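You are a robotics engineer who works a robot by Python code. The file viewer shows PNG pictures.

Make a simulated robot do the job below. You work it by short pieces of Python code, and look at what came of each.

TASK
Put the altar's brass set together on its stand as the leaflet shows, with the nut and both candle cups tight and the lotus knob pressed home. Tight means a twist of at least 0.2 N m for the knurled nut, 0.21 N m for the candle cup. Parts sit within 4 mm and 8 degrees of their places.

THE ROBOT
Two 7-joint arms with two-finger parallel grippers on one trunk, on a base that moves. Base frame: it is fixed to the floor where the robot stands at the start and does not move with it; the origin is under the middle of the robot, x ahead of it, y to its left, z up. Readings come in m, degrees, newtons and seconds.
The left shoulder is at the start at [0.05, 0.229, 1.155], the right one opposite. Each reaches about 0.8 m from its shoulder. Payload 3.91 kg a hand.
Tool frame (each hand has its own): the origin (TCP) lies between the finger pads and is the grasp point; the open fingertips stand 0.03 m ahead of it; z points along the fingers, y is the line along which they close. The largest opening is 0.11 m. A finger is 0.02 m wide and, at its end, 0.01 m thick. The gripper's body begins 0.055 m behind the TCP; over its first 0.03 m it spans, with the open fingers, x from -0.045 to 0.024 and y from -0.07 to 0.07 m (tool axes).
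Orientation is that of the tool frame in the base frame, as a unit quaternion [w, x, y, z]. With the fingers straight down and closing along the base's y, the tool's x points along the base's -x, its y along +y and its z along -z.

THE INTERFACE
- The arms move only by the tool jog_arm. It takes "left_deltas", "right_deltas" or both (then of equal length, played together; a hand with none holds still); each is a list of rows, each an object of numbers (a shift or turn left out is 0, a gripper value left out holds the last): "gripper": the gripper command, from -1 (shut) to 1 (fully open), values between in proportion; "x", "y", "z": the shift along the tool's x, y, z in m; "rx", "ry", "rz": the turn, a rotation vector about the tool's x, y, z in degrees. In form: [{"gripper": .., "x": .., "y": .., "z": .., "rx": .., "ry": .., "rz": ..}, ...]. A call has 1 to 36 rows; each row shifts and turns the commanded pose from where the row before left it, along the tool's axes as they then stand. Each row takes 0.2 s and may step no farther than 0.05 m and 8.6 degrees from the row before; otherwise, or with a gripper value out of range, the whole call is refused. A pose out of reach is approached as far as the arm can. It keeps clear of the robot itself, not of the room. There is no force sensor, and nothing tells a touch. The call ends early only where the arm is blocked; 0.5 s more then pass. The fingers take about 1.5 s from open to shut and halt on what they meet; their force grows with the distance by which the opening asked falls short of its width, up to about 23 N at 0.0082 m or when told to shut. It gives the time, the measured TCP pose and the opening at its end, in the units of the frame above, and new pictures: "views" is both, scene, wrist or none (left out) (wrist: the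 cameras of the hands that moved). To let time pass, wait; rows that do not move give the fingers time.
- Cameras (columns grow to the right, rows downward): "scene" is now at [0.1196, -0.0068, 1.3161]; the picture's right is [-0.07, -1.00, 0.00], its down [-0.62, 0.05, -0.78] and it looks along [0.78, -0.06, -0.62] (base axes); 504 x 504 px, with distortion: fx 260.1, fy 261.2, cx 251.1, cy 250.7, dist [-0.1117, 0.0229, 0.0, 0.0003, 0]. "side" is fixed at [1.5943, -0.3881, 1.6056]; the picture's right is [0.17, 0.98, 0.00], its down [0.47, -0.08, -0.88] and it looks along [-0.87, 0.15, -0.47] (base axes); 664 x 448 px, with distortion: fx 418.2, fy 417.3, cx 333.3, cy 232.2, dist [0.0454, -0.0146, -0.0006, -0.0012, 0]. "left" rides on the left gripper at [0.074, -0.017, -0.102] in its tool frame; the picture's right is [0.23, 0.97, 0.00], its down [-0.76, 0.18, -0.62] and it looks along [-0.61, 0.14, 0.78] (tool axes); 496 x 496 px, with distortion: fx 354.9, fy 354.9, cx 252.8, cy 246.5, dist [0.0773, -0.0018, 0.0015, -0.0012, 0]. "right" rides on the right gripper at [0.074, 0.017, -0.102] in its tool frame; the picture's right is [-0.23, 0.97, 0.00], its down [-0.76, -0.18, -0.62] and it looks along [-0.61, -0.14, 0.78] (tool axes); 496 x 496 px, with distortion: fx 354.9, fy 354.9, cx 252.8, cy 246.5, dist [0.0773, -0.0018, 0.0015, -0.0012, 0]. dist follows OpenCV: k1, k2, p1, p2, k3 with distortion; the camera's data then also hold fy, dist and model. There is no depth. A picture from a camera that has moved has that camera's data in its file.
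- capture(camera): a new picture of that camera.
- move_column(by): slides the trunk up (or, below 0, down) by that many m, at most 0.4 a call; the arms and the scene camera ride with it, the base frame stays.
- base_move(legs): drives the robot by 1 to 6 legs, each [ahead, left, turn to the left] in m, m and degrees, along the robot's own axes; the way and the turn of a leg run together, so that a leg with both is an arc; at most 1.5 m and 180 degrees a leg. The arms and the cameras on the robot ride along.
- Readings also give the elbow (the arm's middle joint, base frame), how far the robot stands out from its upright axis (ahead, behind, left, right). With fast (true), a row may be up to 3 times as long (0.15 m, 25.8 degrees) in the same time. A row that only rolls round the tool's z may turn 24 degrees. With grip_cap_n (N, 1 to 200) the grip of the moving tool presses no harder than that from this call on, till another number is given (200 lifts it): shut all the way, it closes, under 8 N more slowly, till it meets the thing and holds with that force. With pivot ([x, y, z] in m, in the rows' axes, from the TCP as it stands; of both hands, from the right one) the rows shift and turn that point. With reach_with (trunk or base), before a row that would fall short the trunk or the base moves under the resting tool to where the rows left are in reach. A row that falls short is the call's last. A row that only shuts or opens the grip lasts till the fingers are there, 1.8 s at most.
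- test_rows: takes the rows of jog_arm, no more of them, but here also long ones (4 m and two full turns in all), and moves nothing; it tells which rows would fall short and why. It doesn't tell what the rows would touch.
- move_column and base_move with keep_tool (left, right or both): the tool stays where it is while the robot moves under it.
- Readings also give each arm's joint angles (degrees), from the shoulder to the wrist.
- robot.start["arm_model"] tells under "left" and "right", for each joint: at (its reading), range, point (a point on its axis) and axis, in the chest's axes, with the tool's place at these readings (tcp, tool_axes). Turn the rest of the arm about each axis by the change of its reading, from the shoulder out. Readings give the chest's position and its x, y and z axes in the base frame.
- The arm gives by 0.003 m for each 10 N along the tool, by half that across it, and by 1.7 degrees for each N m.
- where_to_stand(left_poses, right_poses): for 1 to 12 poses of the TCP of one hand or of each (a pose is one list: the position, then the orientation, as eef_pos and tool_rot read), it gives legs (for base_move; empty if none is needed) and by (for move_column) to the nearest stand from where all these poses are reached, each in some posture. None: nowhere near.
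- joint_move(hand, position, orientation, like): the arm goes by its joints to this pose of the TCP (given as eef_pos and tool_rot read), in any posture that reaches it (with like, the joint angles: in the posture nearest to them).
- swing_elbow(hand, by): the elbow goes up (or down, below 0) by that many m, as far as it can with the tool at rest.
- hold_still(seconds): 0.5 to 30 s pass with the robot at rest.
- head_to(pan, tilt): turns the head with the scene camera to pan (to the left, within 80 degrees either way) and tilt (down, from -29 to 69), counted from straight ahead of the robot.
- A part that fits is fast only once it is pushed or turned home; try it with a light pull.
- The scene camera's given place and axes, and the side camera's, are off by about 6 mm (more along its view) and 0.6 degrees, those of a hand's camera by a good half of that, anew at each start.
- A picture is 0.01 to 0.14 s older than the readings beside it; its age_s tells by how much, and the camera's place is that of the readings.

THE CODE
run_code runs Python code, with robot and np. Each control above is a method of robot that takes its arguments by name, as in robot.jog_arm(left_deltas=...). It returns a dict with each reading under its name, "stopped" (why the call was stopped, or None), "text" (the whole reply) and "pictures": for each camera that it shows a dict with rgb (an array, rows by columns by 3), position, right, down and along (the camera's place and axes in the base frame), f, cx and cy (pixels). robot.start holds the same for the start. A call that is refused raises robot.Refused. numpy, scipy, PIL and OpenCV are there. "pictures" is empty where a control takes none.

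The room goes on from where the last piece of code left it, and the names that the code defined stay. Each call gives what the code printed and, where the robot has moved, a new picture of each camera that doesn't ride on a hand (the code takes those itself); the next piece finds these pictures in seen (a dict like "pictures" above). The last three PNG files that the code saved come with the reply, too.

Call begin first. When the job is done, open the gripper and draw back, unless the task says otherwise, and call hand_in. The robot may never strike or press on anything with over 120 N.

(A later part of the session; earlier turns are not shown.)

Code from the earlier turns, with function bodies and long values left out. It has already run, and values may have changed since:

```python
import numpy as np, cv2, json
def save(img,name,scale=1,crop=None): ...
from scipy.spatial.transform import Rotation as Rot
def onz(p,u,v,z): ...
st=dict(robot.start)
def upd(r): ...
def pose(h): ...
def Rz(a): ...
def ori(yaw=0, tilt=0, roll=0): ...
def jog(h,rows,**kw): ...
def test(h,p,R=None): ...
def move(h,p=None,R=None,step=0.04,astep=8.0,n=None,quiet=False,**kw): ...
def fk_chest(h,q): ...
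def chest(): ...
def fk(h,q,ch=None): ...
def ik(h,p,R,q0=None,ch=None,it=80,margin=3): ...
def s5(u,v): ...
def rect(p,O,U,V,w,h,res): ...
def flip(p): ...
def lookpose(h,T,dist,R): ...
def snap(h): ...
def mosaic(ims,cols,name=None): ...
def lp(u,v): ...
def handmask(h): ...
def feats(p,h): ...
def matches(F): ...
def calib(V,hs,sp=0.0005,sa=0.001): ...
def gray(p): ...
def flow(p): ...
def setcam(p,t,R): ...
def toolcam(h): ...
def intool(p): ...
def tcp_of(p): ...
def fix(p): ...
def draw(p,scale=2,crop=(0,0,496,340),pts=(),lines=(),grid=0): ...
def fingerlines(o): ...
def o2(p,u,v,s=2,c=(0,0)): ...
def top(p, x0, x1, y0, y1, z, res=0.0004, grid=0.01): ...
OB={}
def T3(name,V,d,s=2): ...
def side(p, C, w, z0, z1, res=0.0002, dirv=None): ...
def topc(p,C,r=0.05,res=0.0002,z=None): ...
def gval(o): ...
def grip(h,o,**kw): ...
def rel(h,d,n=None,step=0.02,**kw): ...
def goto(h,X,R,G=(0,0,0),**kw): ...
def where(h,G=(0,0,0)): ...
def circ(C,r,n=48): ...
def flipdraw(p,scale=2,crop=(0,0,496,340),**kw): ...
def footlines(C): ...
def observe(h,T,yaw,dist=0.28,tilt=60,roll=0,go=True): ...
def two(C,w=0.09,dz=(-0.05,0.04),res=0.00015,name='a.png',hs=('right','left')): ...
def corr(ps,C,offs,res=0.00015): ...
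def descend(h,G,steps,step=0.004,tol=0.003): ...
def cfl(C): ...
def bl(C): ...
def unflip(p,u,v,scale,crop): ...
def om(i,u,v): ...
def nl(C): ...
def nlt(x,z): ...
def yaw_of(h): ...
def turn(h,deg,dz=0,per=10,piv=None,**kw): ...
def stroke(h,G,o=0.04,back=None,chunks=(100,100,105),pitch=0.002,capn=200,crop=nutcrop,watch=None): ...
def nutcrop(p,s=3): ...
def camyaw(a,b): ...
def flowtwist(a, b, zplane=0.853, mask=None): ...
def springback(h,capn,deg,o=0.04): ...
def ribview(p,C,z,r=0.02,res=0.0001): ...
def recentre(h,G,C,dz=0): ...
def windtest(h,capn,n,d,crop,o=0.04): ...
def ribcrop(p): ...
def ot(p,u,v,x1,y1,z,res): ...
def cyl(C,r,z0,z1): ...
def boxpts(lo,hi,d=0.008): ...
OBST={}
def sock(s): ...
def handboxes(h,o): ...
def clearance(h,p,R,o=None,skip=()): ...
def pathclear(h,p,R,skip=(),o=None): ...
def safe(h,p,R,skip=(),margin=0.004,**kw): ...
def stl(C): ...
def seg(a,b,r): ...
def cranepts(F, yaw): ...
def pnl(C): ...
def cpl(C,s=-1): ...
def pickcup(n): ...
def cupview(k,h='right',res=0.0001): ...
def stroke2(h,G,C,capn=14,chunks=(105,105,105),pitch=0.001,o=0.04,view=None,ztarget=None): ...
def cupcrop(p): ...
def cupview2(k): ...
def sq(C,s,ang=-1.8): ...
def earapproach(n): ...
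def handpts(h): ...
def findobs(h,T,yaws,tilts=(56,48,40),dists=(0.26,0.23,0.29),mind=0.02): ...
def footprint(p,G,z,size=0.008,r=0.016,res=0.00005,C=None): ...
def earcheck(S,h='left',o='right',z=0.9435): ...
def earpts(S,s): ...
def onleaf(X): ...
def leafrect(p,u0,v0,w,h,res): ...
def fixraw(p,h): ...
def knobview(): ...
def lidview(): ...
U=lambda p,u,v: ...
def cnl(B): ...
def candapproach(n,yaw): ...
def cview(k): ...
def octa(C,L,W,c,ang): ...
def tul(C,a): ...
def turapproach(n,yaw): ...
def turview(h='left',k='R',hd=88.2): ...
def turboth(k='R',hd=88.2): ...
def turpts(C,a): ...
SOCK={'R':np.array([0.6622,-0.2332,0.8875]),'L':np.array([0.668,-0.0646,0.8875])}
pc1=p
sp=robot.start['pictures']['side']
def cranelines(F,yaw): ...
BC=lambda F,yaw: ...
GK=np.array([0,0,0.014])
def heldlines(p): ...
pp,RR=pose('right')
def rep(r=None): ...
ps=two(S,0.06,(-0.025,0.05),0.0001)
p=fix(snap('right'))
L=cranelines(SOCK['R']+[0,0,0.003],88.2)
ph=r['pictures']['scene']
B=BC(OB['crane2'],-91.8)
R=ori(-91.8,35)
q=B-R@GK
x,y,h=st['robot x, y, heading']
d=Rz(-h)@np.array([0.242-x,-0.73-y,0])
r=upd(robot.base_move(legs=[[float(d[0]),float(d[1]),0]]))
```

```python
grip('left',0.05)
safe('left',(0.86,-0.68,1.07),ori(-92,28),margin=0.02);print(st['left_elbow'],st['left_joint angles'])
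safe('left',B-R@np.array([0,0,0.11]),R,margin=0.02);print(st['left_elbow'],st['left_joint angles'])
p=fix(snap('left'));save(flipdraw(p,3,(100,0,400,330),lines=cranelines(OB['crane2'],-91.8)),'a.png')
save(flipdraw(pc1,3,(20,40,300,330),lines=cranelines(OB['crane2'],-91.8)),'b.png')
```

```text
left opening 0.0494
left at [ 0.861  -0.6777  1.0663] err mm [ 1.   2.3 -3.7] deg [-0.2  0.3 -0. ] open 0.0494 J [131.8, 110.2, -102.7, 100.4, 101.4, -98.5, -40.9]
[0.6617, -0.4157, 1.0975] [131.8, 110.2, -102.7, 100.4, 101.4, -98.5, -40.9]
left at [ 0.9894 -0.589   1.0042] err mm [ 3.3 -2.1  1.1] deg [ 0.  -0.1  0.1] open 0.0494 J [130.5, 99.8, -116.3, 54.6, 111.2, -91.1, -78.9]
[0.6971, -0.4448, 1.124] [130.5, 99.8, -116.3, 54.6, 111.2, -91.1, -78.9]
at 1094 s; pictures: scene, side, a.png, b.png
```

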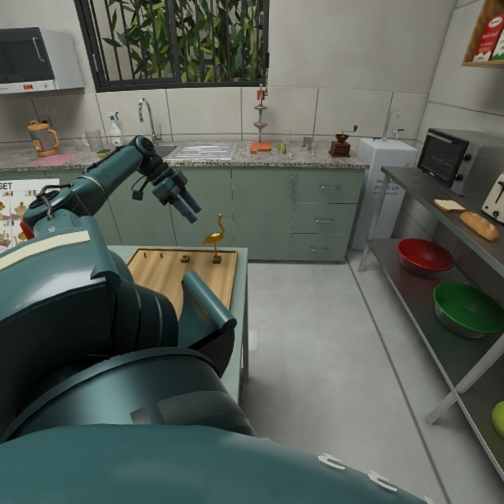

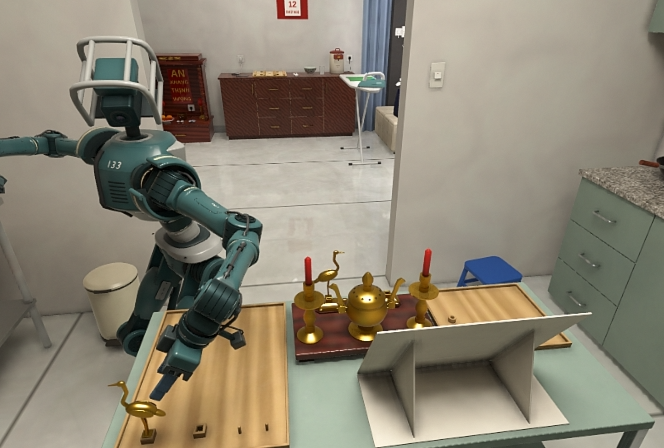

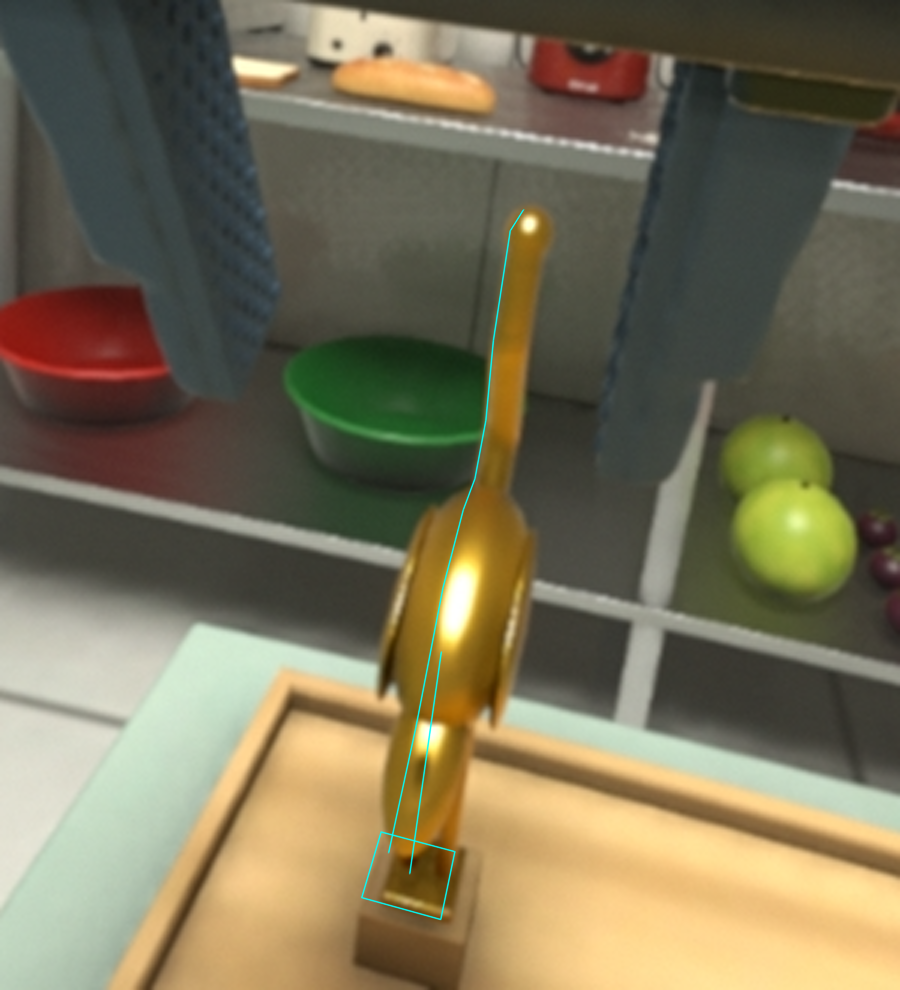

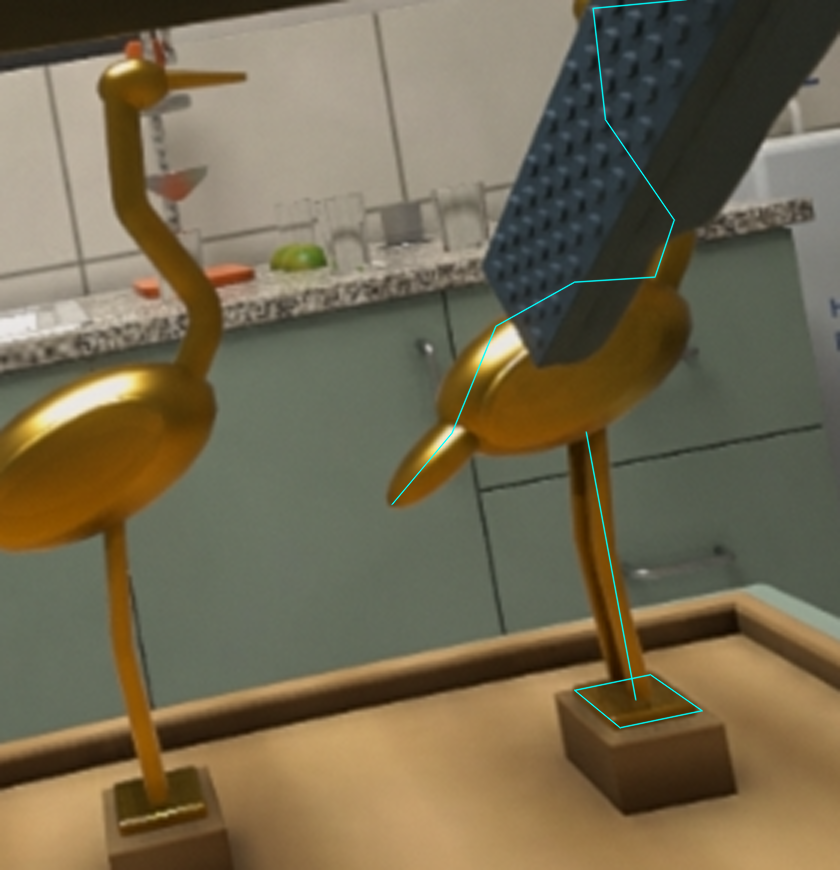

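```python
OB['crane2']=np.array(OB['crane2'])+[-0.003,0,0];B=BC(OB['crane2'],-91.8)
goto('left',B-R@np.array([0,0,0.04]),R,GK,skip=('crane2',),step=0.015)
p=fix(snap('left'));t,Rt=p['T'];print('body in tool',Rt.T@(B-t),st['left_elbow'],st['left_joint angles'])
save(flipdraw(p,3,(100,0,400,330),lines=cranelines(OB['crane2'],-91.8)),'a.png')
```

```text
left at [ 0.9779 -0.6203  0.9563] err mm [-4.2 -1.3 -0.9] deg [ 0.1 -0.2  0.2] open 0.0494 J [134.6, 102.8, -128.9, 62.0, 113.5, -81.3, -77.1]
body in tool [0.0001 0.0045 0.0525] [0.6899, -0.439, 1.1152] [134.6, 102.8, -128.9, 62.0, 113.5, -81.3, -77.1]
at 1095 s; pictures: scene, side, a.png
```

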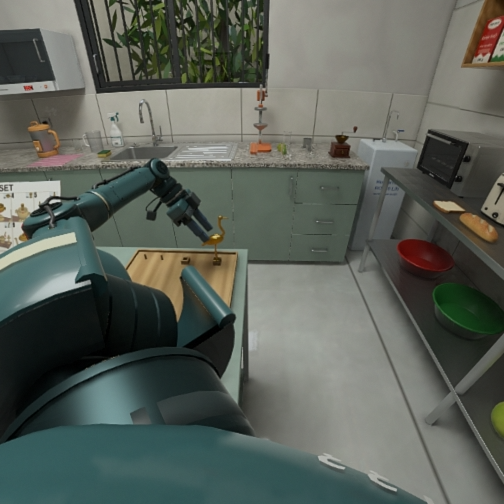

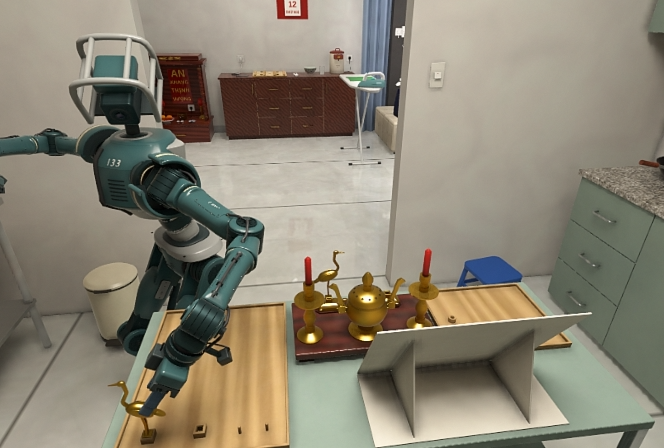

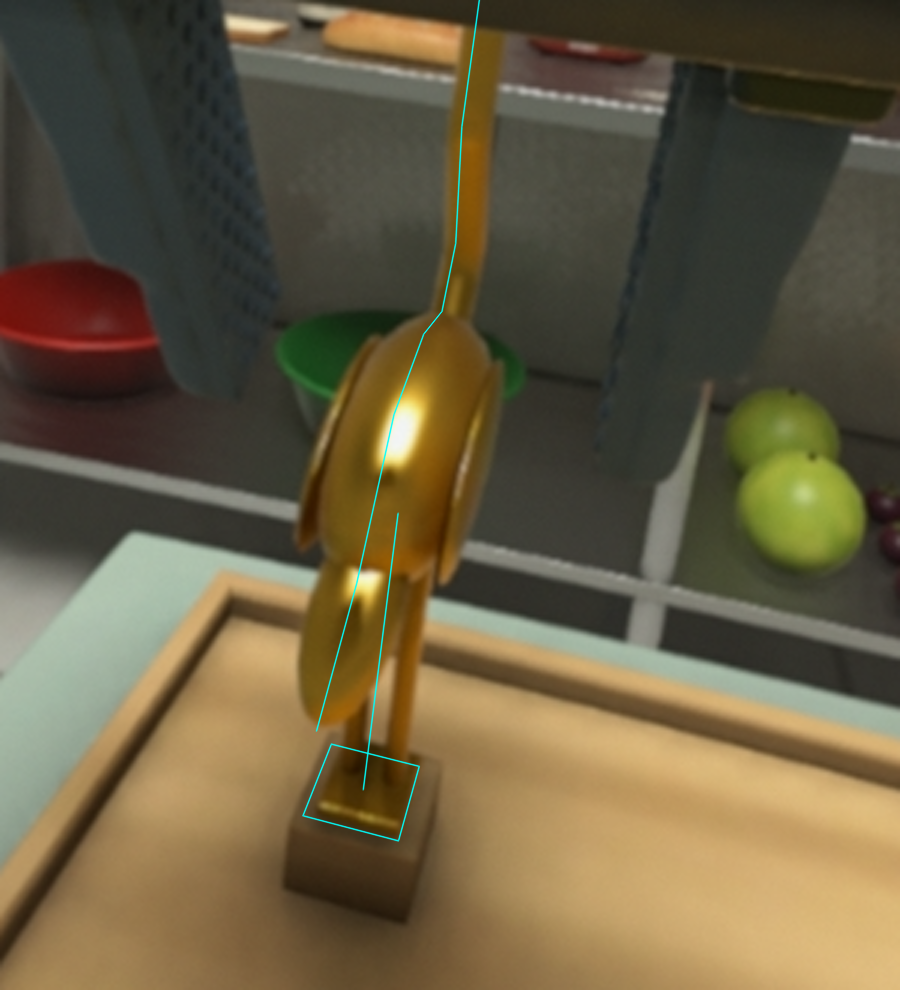

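```python
OB['crane2']=OB['crane2']+[-0.0013,0,0];B=BC(OB['crane2'],-91.8)
goto('left',B-R@np.array([0,0,0.025]),R,GK,skip=('crane2',),step=0.008)
goto('left',B,R,GK,skip=('crane2',),step=0.008)
p=fix(snap('left'));t,Rt=p['T'];print('body in tool',Rt.T@(B-t),st['left_elbow'],st['left_joint angles'])
save(flipdraw(p,3,(100,0,400,330),lines=cranelines(OB['crane2'],-91.8)),'a.png')
```

```text
left at [ 0.9821 -0.6251  0.9463] err mm [1.6 2.5 1.4] deg [ 0.2 -0.2 -0.3] open 0.0494 J [136.3, 101.3, -133.1, 60.6, 115.6, -79.7, -78.4]
body in tool [0.0012 0.0002 0.0136] [0.7008, -0.4501, 1.1274] [127.0, 97.9, -134.8, 61.0, 125.1, -72.4, -80.5]
at 1097 s; pictures: scene, side, a.png
```

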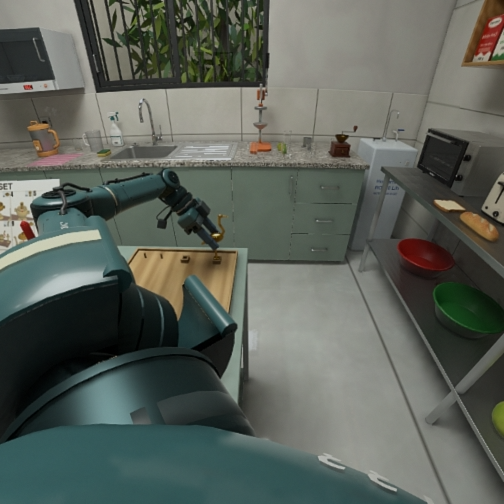

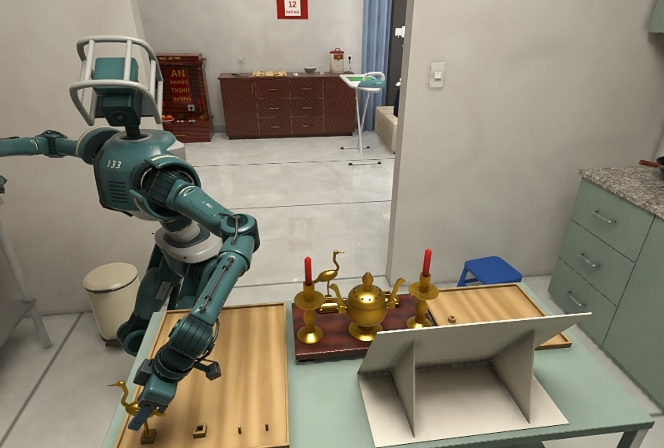

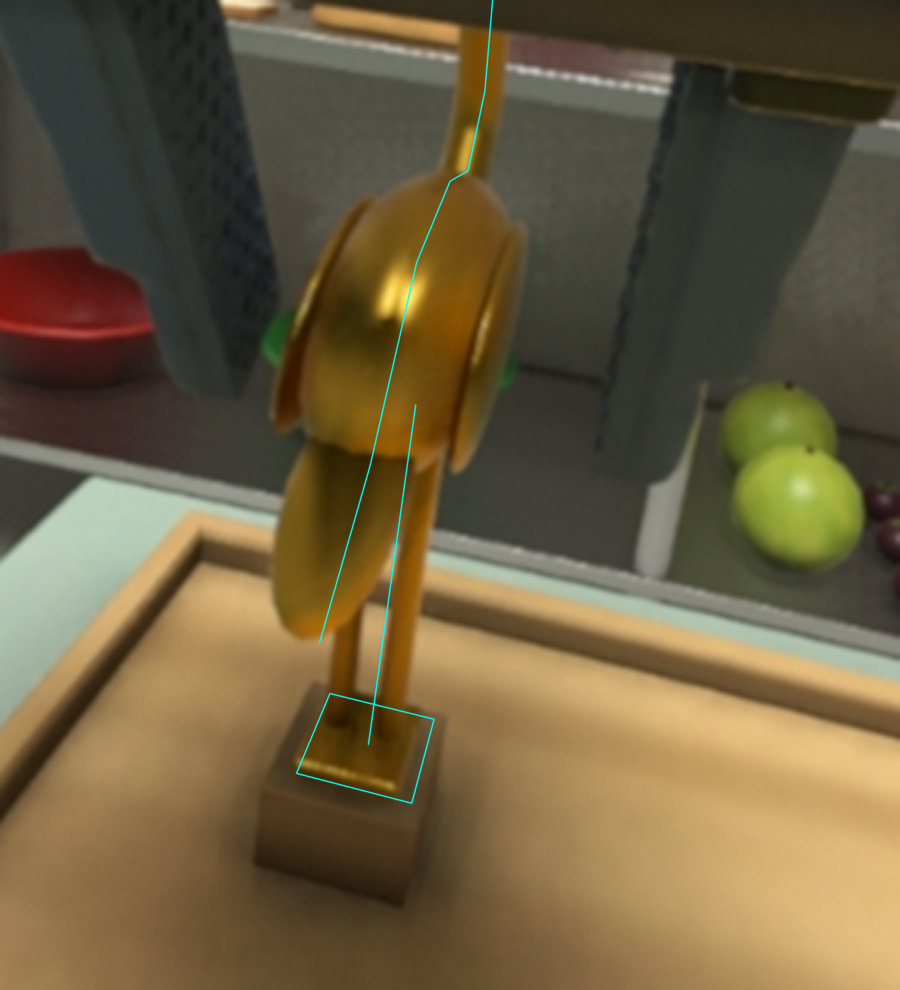

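```python
jog('left',[{'y':0.0013,'x':0.0005}])
grip('left',0,grip_cap_n=5);jog('left',[{}]*3)
p1=fix(snap('left'))
grip('left',0,grip_cap_n=200);jog('left',[{}]*3);print(st['left_opening'])
p2=fix(snap('left'));t,Rt=p2['T'];FT=Rt.T@(OB['crane2']-t);RC=Rt.T@Rz(-91.8);print('foot in tool',FT);FT[1]=0
mosaic([flipdraw(p,3,(100,0,400,330),lines=heldlines(p)) for p in(p1,p2)],2,'a.png')
```

```text
left opening 0.0255
left opening 0.0249
0.0249
foot in tool [ 0.0387 -0.0006  0.0738]
at 1102 s; pictures: scene, side, a.png
```

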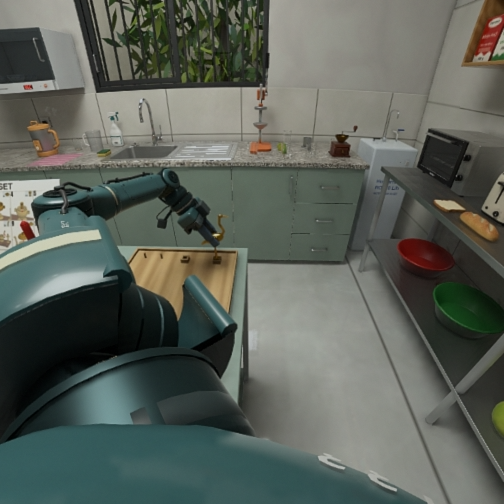

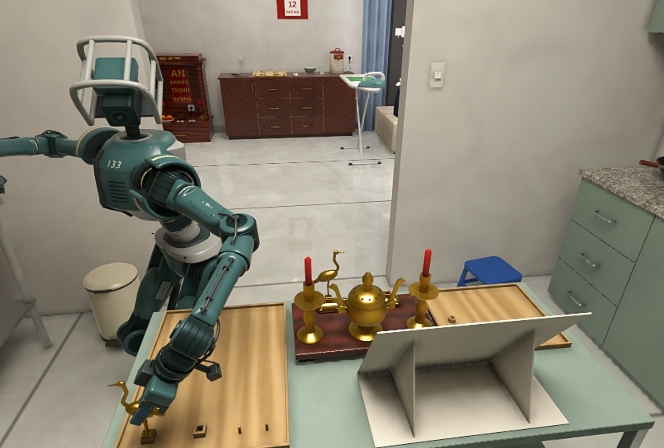

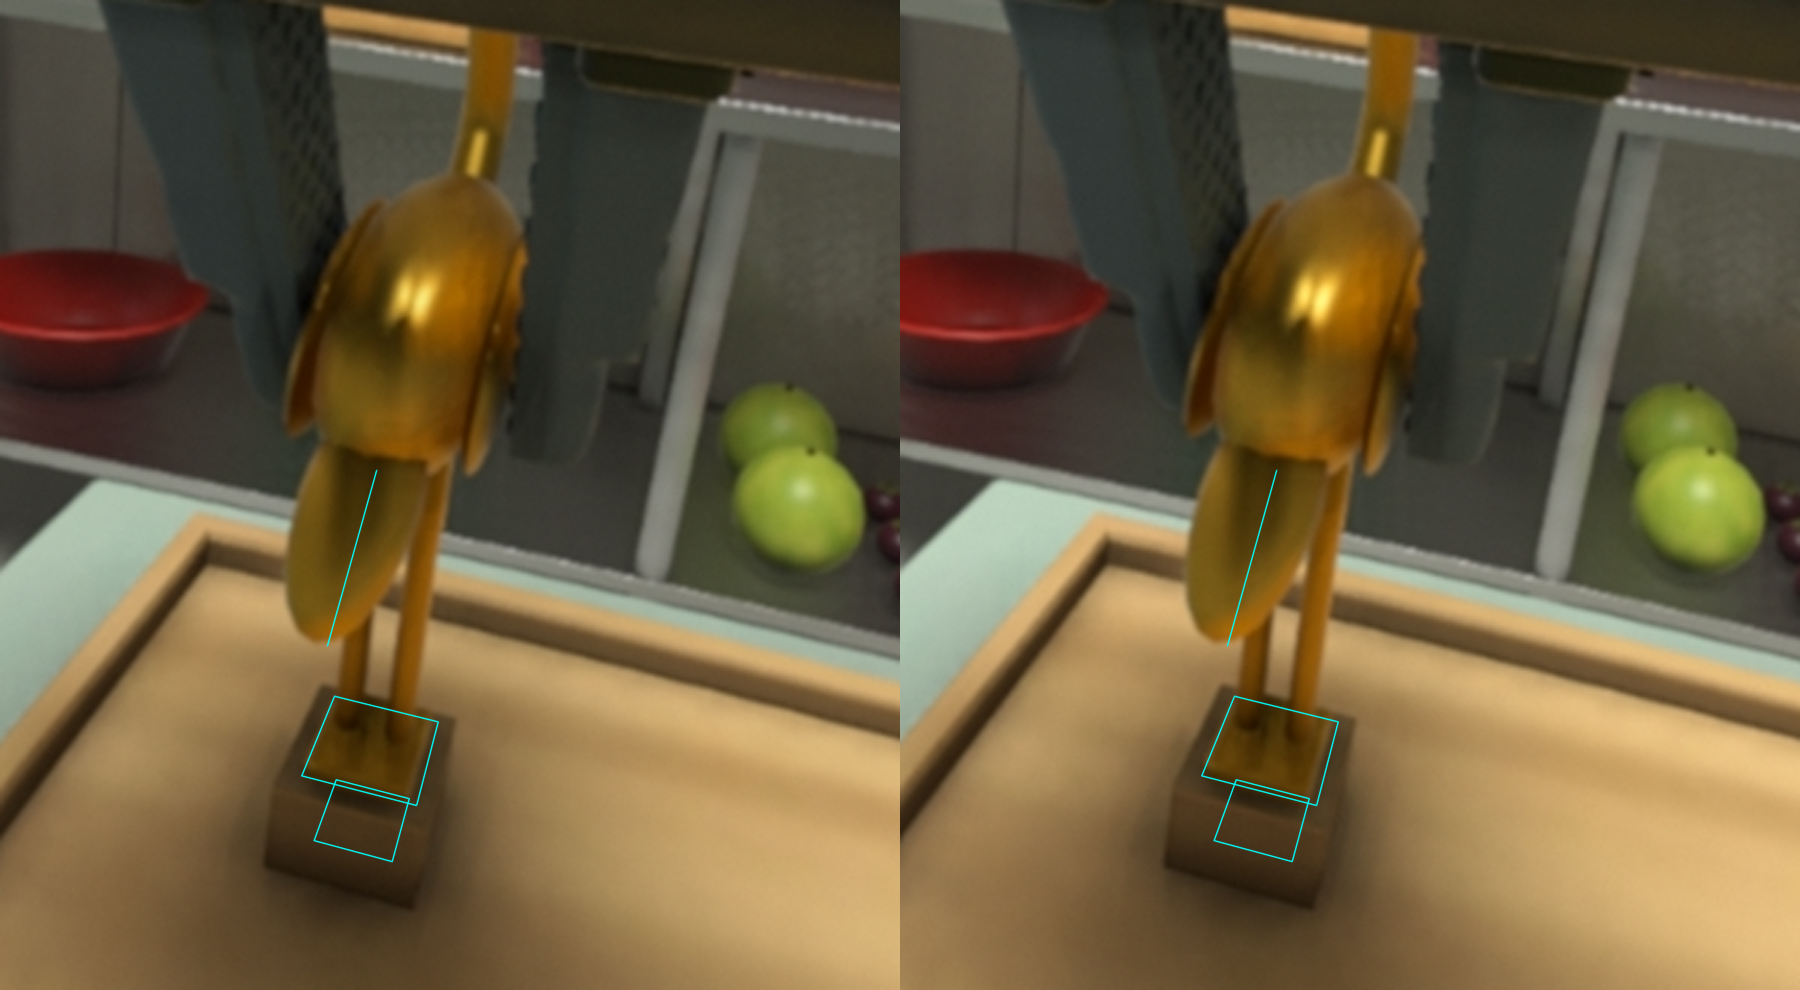

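```python
del OBST['crane2']
rel('left',[0,0,0.008],step=0.003);p1=fix(snap('left'))
rel('left',[0,0,0.014],step=0.004);rel('left',[0,0,0.02],step=0.01);p2=fix(snap('left'))
mosaic([flipdraw(p,4,(160,0,380,240),lines=heldlines(p)) for p in(p1,p2)],2,'a.png')
TB=FT+RC@np.array([0.0005,0,-0.013])
def rep(r=None,h='left'): print(r and r.get('stopped'),st[h+'_joint angles'],'elbow',st[h+'_elbow'],'chest z',st['chest position'][2],where(h,TB),st['robot x, y, heading'])
r=upd(robot.move_column(by=0.06));rep(r)
goto('left',(0.88,-0.68,0.93),ori(-75,35),TB,margin=0.02,step=0.02);rep()
```

```text
None [119.7, 97.9, -120.2, 62.1, 121.2, -77.9, -76.4] elbow [0.6977, -0.4475, 1.1949] chest z 1.2164 [ 0.9815 -0.6547  0.9297] [0.2387, -0.7361, -54.8]
None [114.8, 119.7, -108.6, 105.0, 99.1, -67.1, -36.5] elbow [0.613, -0.3784, 1.1548] chest z 1.217 [ 0.8824 -0.679   0.9312] [0.2387, -0.7361, -54.8]
at 1108 s; pictures: scene, side, a.png
```

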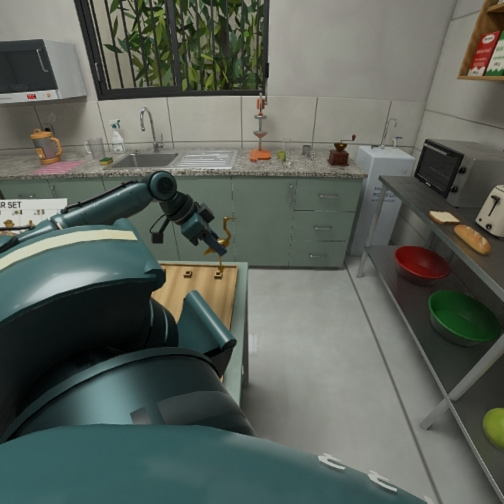

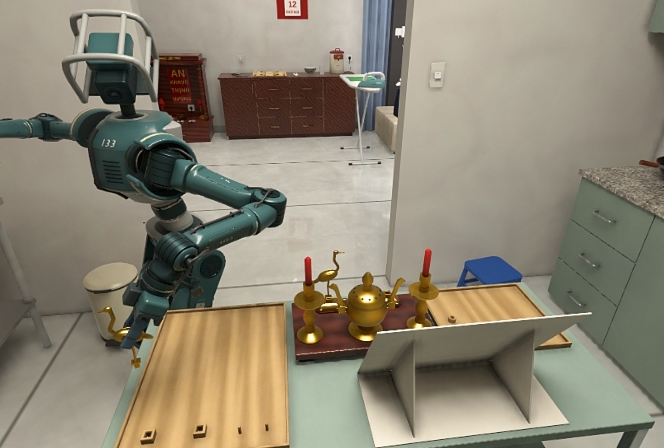

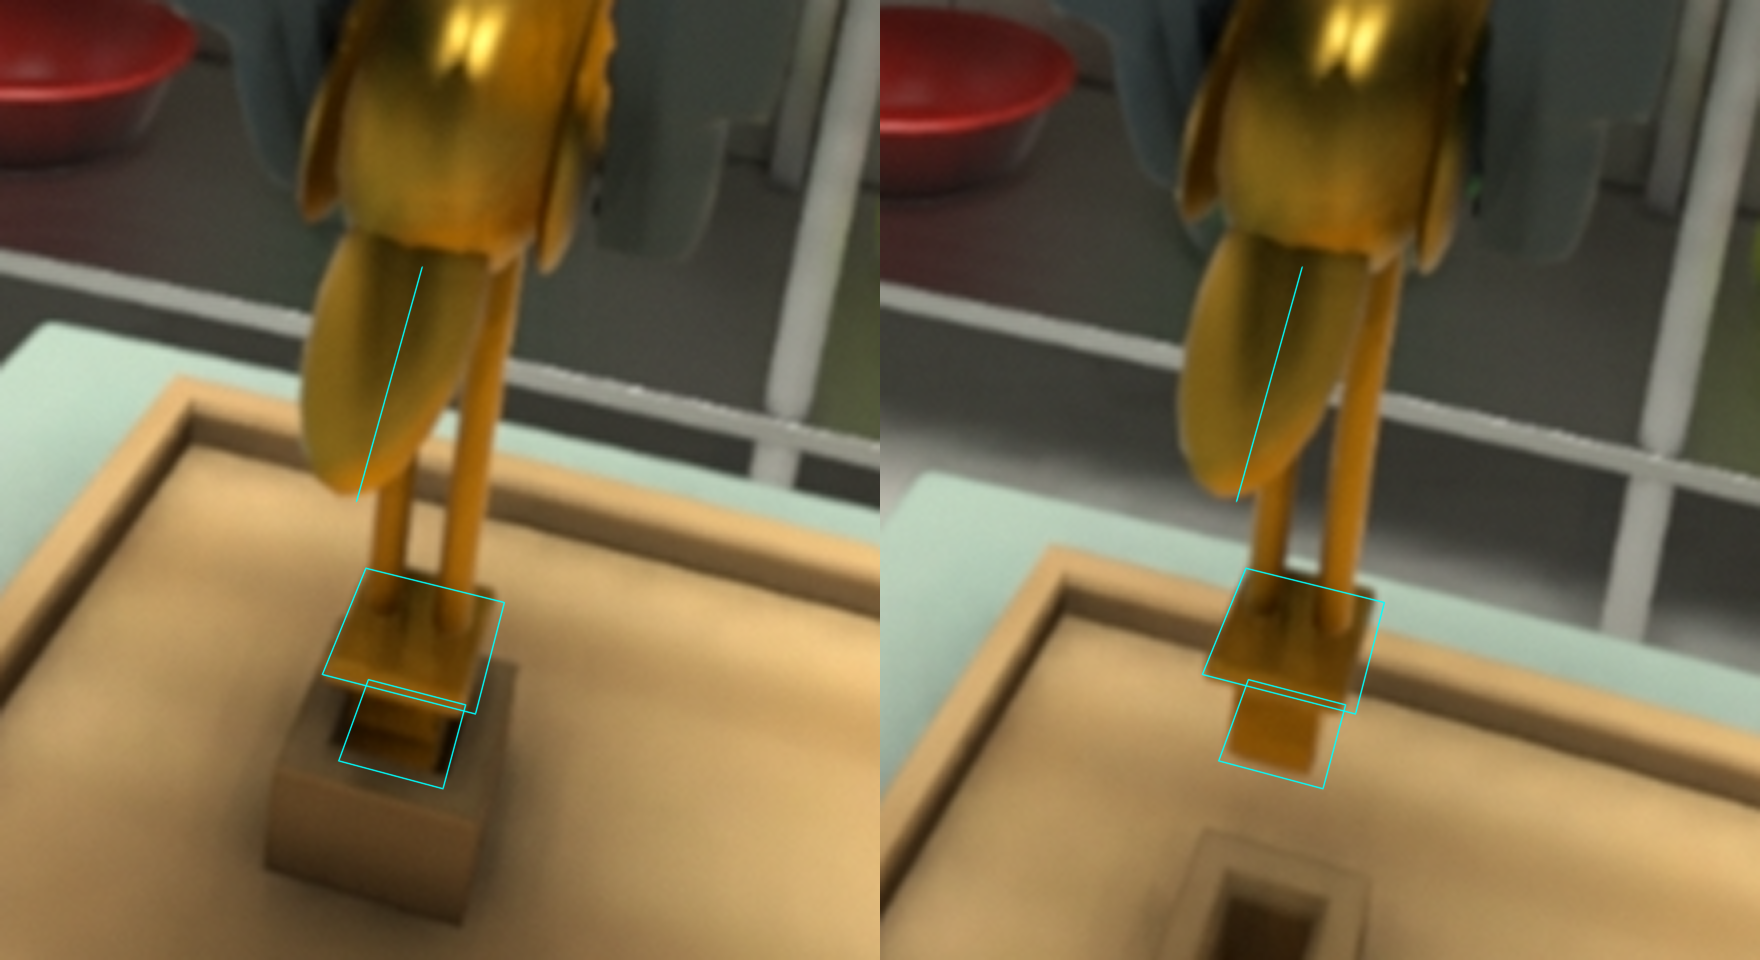

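```python
r=upd(robot.swing_elbow(hand='left',by=0.07));rep(r)
r=upd(robot.base_move(legs=[[0,0,28]],keep_tool='left'));rep(r)
if st['left_elbow'][2]>1.15 and 40<st['left_joint angles'][0]<130:
    r=upd(robot.base_move(legs=[[0,0,-st['robot x, y, heading'][2]]],keep_tool='left'));rep(r)
upd(robot.head_to(pan=25,tilt=42));print(pose('right')[0])
```

```text
None [90.3, 116.9, -97.0, 104.8, 109.9, -54.8, -40.4] elbow [0.6173, -0.3746, 1.2174] chest z 1.2212 [ 0.8827 -0.6794  0.9315] [0.2387, -0.7361, -54.8]
None [86.1, 68.4, -91.6, 88.5, 108.0, -54.5, -34.7] elbow [0.6373, -0.3629, 1.2108] chest z 1.2211 [ 0.8829 -0.6847  0.932 ] [0.2439, -0.7326, -27.0]
None [86.1, 19.1, -89.1, 51.9, 113.2, -62.5, -48.9] elbow [0.5869, -0.4206, 1.1964] chest z 1.2158 [ 0.8821 -0.6797  0.9306] [0.2392, -0.7301, 0.5]
[ 0.6597 -0.9913  1.1067]
at 1119 s; pictures: scene, side
```

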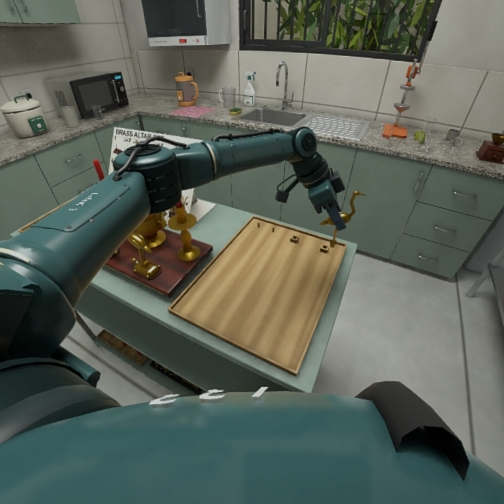

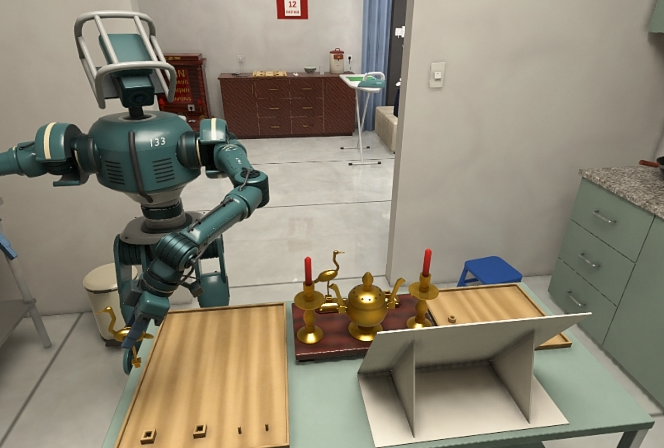

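```python
Rp=ori(-91.8,35)
goto('left',(0.635,-0.61,0.93),Rp,TB,margin=0.02,step=0.025);rep()
upd(robot.head_to(pan=5,tilt=42))
r=upd(robot.base_move(legs=[[-0.11,0,-0.5]]));rep(r)
r=upd(robot.base_move(legs=[[0,0.59,0]]));rep(r);print(pose('right')[0])
p=fix(snap('left'));save(flipdraw(p,4,(160,0,380,240),lines=heldlines(p)),'a.png')
```

```text
None [84.2, 59.2, -90.6, 117.4, 106.6, -57.9, -40.8] elbow [0.4621, -0.2464, 1.1981] chest z 1.2175 [ 0.6355 -0.6096  0.9295] [0.2392, -0.7302, 0.5]
None [84.3, 59.2, -90.6, 117.4, 106.7, -58.0, -40.8] elbow [0.3587, -0.2467, 1.202] chest z 1.2184 [ 0.5301 -0.6143  0.929 ] [0.1342, -0.7331, -0.2]
None [84.3, 59.3, -90.6, 117.4, 106.8, -58.0, -40.9] elbow [0.3605, 0.3407, 1.2003] chest z 1.2183 [ 0.5316 -0.0264  0.9295] [0.1345, -0.1451, 0.0]
[ 0.553  -0.4086  1.1056]
at 1130 s; pictures: scene, side, a.png
```

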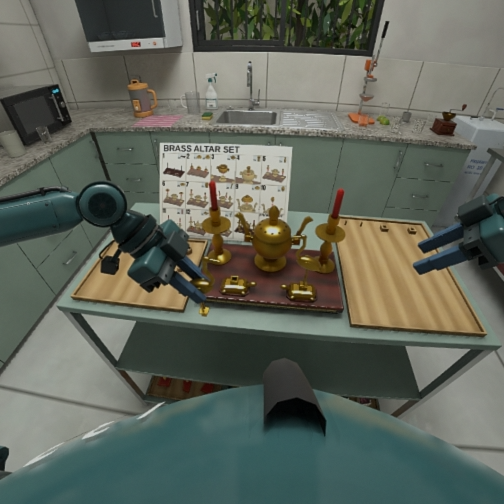

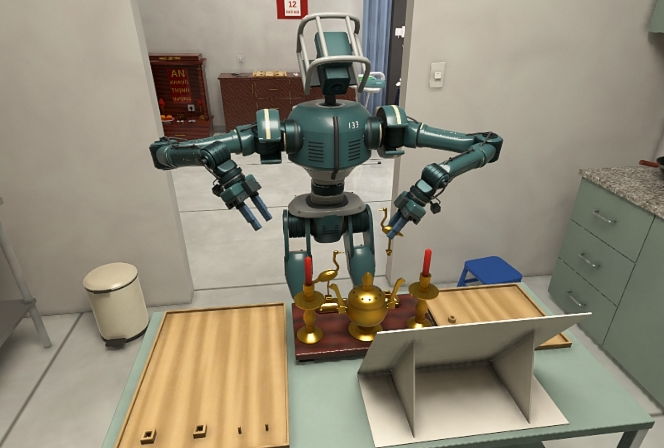

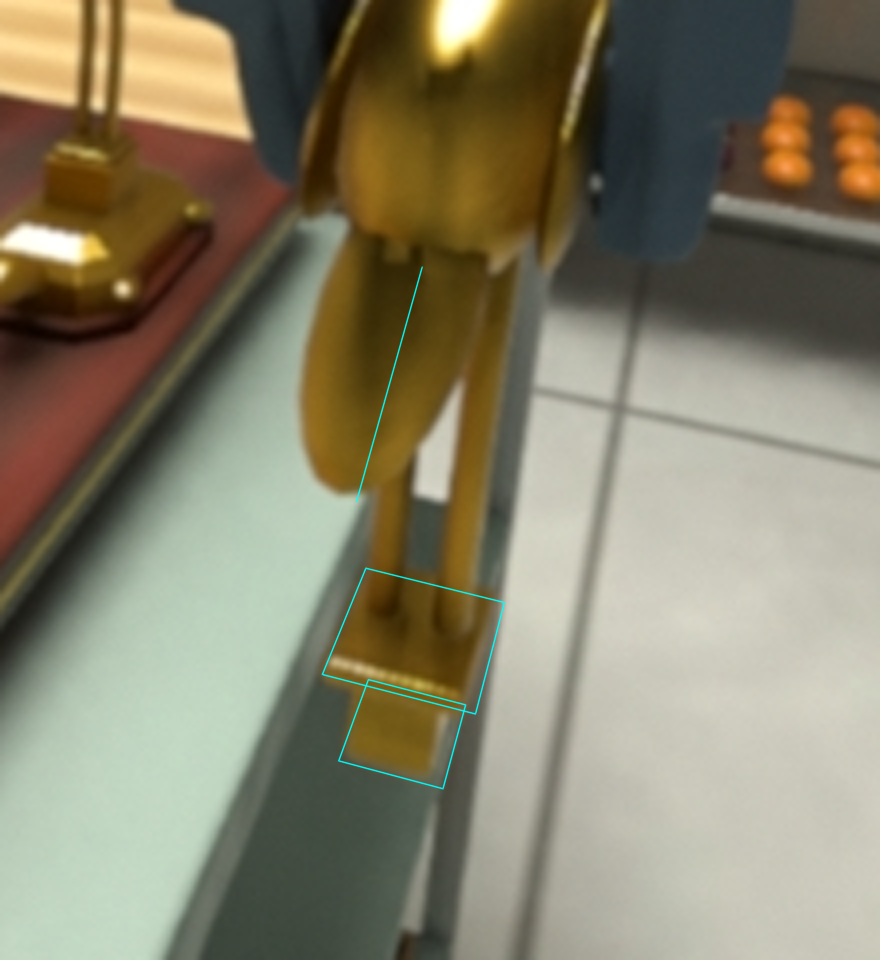

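```python
r=upd(robot.base_move(legs=[[0.06,0,0]]));rep(r)
S=SOCK['L']
goto('left',(0.66,S[1],0.915),Rp,TB,margin=0.012,step=0.02)
goto('left',S+[0,0,0.012],Rp,TB,margin=0.012,step=0.008);rep()
OBST['held']=cranepts(where('left',FT),-91.8)
safe('right',(0.54,-0.30,1.02),ori(30,40),margin=0.03)
ok=findobs('right',S+[0,0,0.02],(20,30,10),tilts=(50,44,56),dists=(0.24,0.27),mind=0.03);print(st['right_joint angles'])
ps=two(S,0.06,(-0.025,0.05),0.0001)
save(flipdraw(ps[0],2,(0,0,496,400)),'c.png')
```

```text
None [84.3, 59.3, -90.6, 117.4, 106.8, -58.0, -40.9] elbow [0.4189, 0.3392, 1.2011] chest z 1.2184 [ 0.5899 -0.0262  0.9289] [0.1897, -0.1458, -0.2]
None [81.0, 44.3, -90.5, 97.6, 107.3, -57.6, -46.0] elbow [0.4791, 0.2845, 1.1842] chest z 1.2213 [ 0.6673 -0.0635  0.9005] [0.19, -0.1458, -0.2]
Traceback (most recent call last):
  File "code172", line 6, in <module>
    safe('right',(0.54,-0.30,1.02),ori(30,40),margin=0.03)
    ~~~~^^^^^^^^^^^^^^^^^^^^^^^^^^^^^^^^^^^^^^^^^^^^^^^^^^
  File "code58", line 48, in safe
    if 'every row' not in t: raise RuntimeError('out of reach %s %s'%(p,t[:330]))
                             ^^^^^^^^^^^^^^^^^^^^^^^^^^^^^^^^^^^^^^^^^^^^^^^^^^^^
RuntimeError: out of reach [ 0.54 -0.3   1.02] right hand would fall short: row 3, 4 (row 3: joint 4 at its end (1 is at the shoulder); short by 0.004 m and 1.0 degrees; the last pose is in reach with the trunk moved by -0.2 m; with reach_with the robot looks for a place from which the rows are in reach)
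at 1134 s; pictures: scene, side
```

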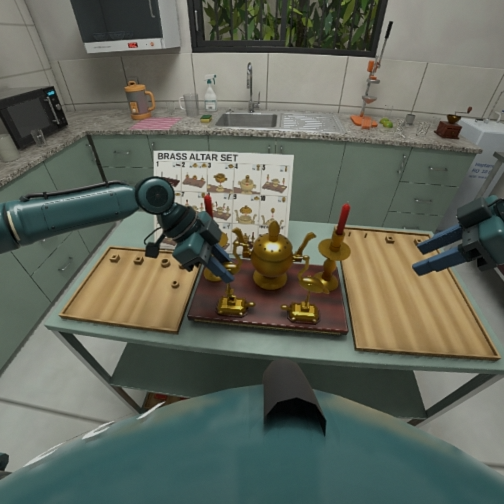

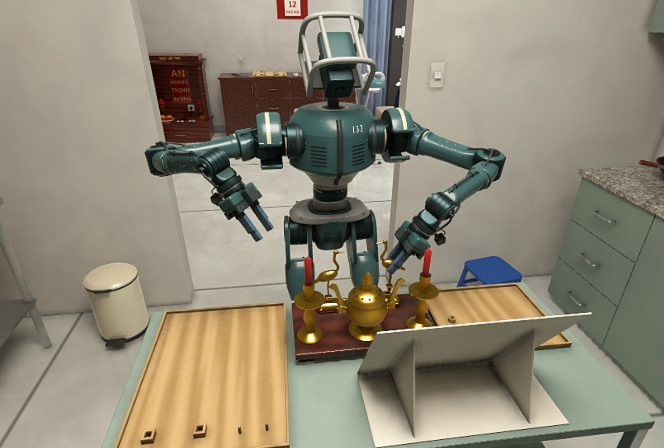

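```python
safe('right',(0.555,-0.22,1.0),ori(50,35),margin=0.03)
ok=findobs('right',S+[0,0,0.02],(20,30,40),tilts=(50,44,56),dists=(0.24,0.27),mind=0.03);print(st['right_joint angles'],st['right_elbow'])
ps=two(S,0.06,(-0.025,0.05),0.0001)
save(flipdraw(ps[0],2,(0,0,496,400)),'c.png')
```

```text
observer 20 50 0.24 [ 0.5669 -0.0946  0.9595]
[44.9, 14.3, -82.9, 123.2, 0.3, -93.7, 69.8] [0.4604, -0.4313, 1.0009]
right picture right = [ 0.2399 -0.9708] centre col 300
left picture right = [-0.9913 -0.1317] centre col 900
at 1137 s; pictures: scene, side, a.png, c.png
```

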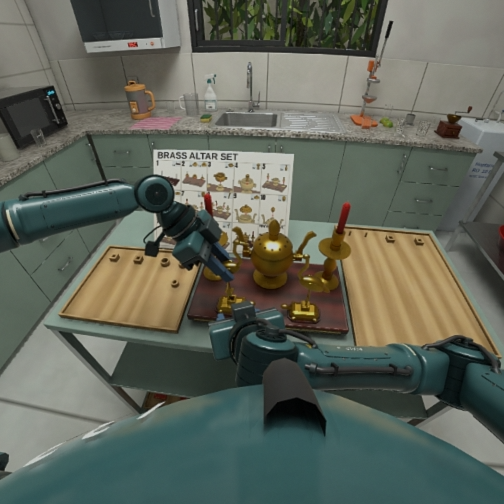

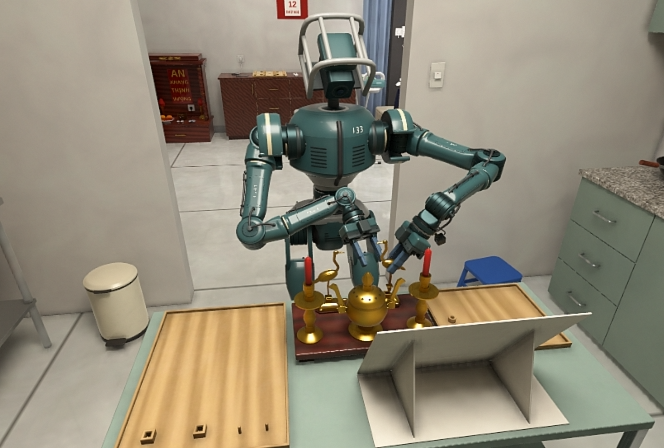

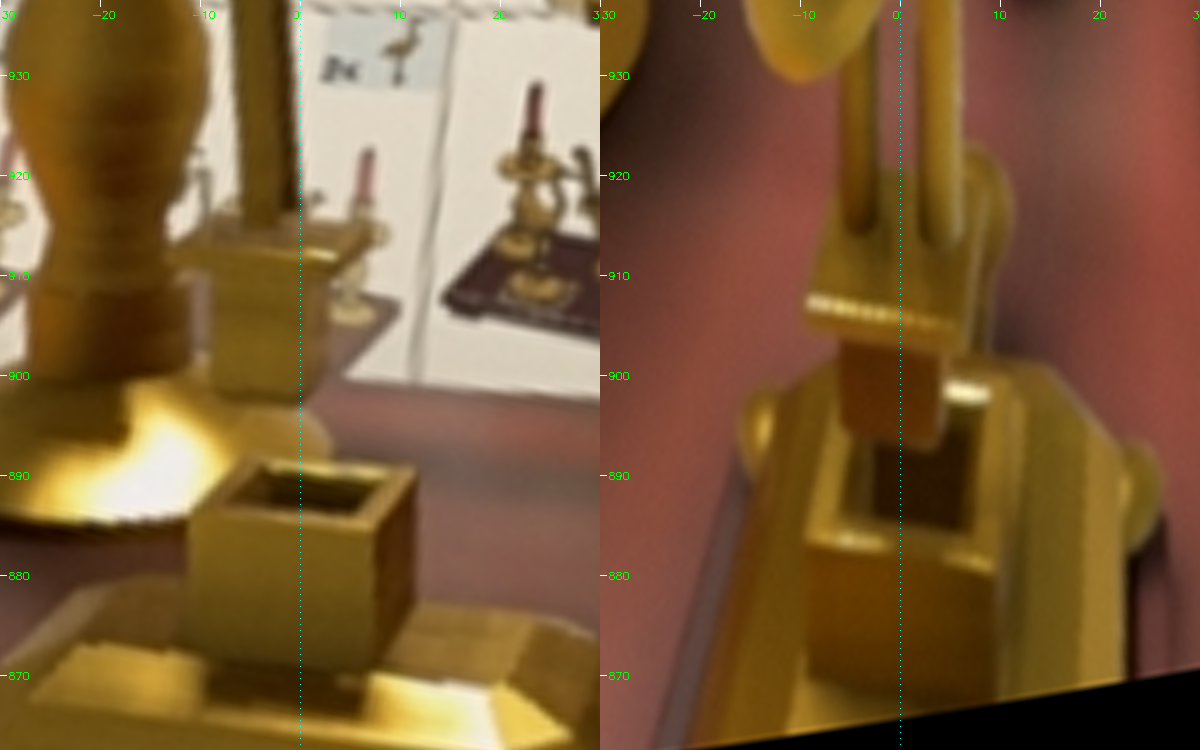

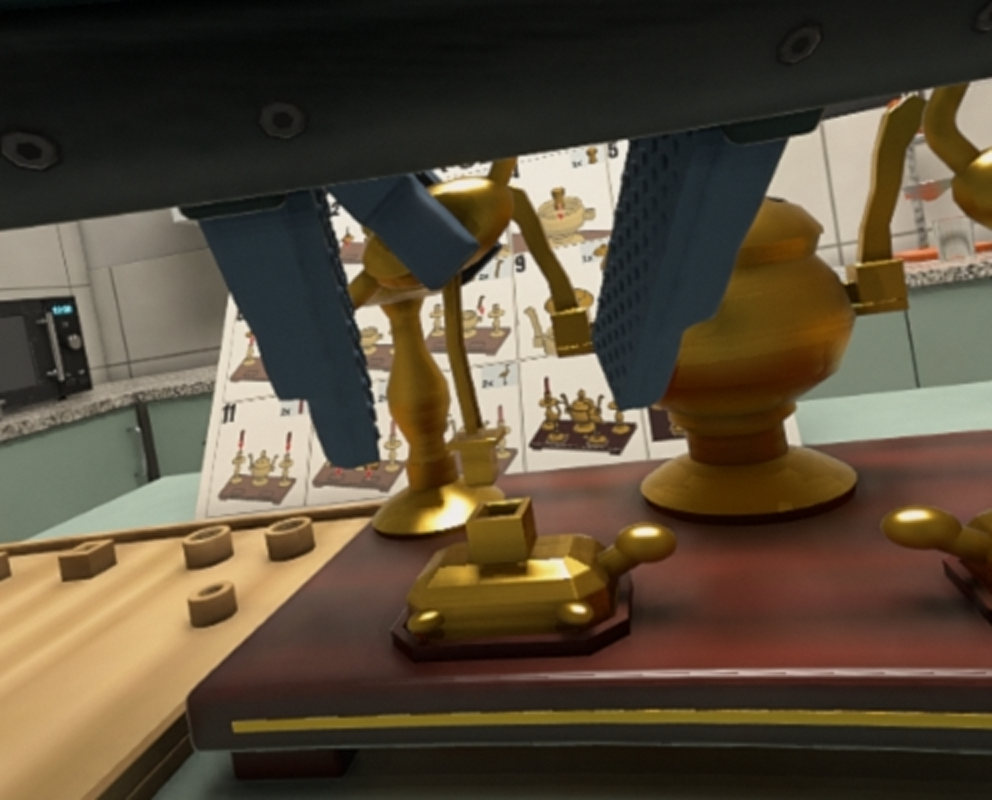

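```python
d=corr(ps,S,[-32,-19],0.0001);rel('left',d+[0,0,-0.006],step=0.004);print(where('left',TB))
ps=two(S,0.06,(-0.025,0.05),0.0001)
```

```text
correction mm [-1.4317 -3.6499]
[ 0.669  -0.0671  0.8925]
right picture right = [ 0.2386 -0.9711] centre col 300
left picture right = [-0.9916 -0.1293] centre col 900
at 1138 s; pictures: scene, side, a.png
```

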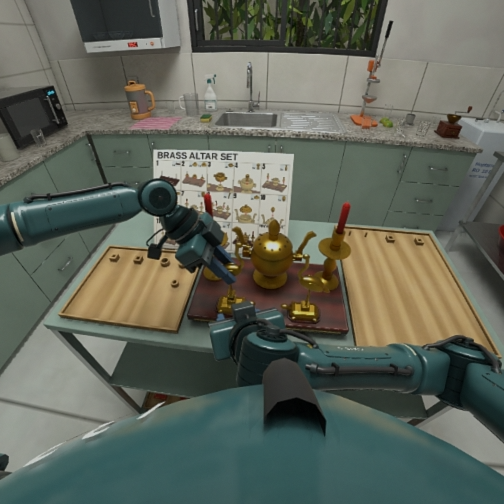

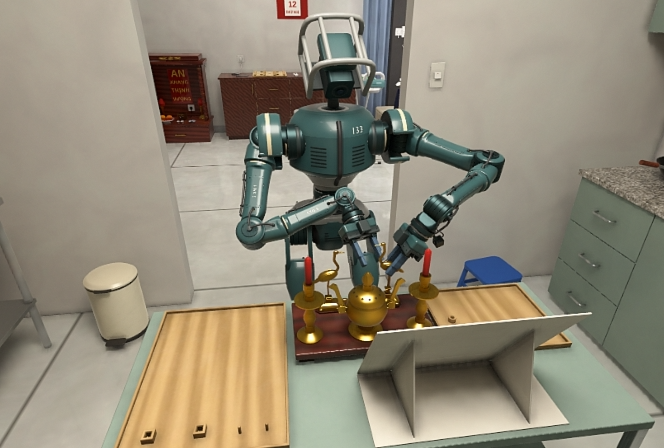

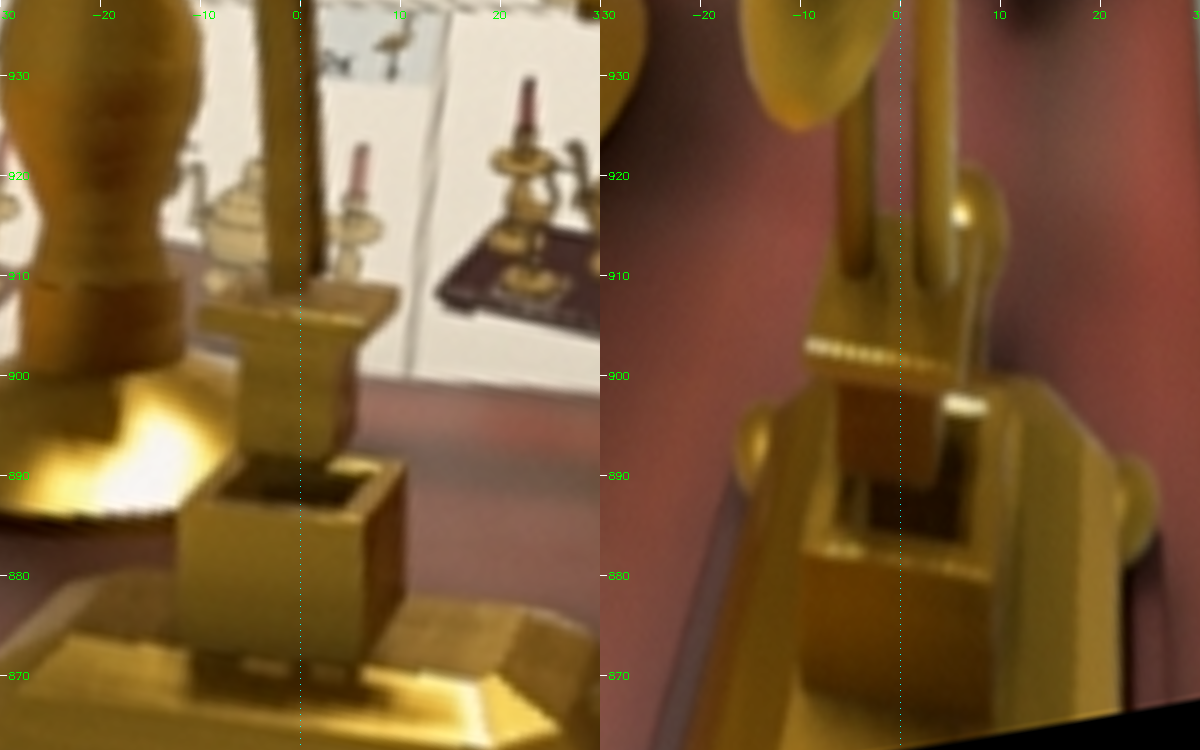

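```python
d=corr(ps,S,[6.5,-19],0.0001);rel('left',d,n=2);jog('left',[{}]);print(where('left',TB))
ps=two(S,0.06,(-0.025,0.05),0.0001)
```

```text
correction mm [-1.9412  0.1924]
[ 0.6667 -0.069   0.8949]
right picture right = [ 0.2391 -0.971 ] centre col 300
left picture right = [-0.989 -0.148] centre col 900
at 1139 s; pictures: scene, side, a.png
```

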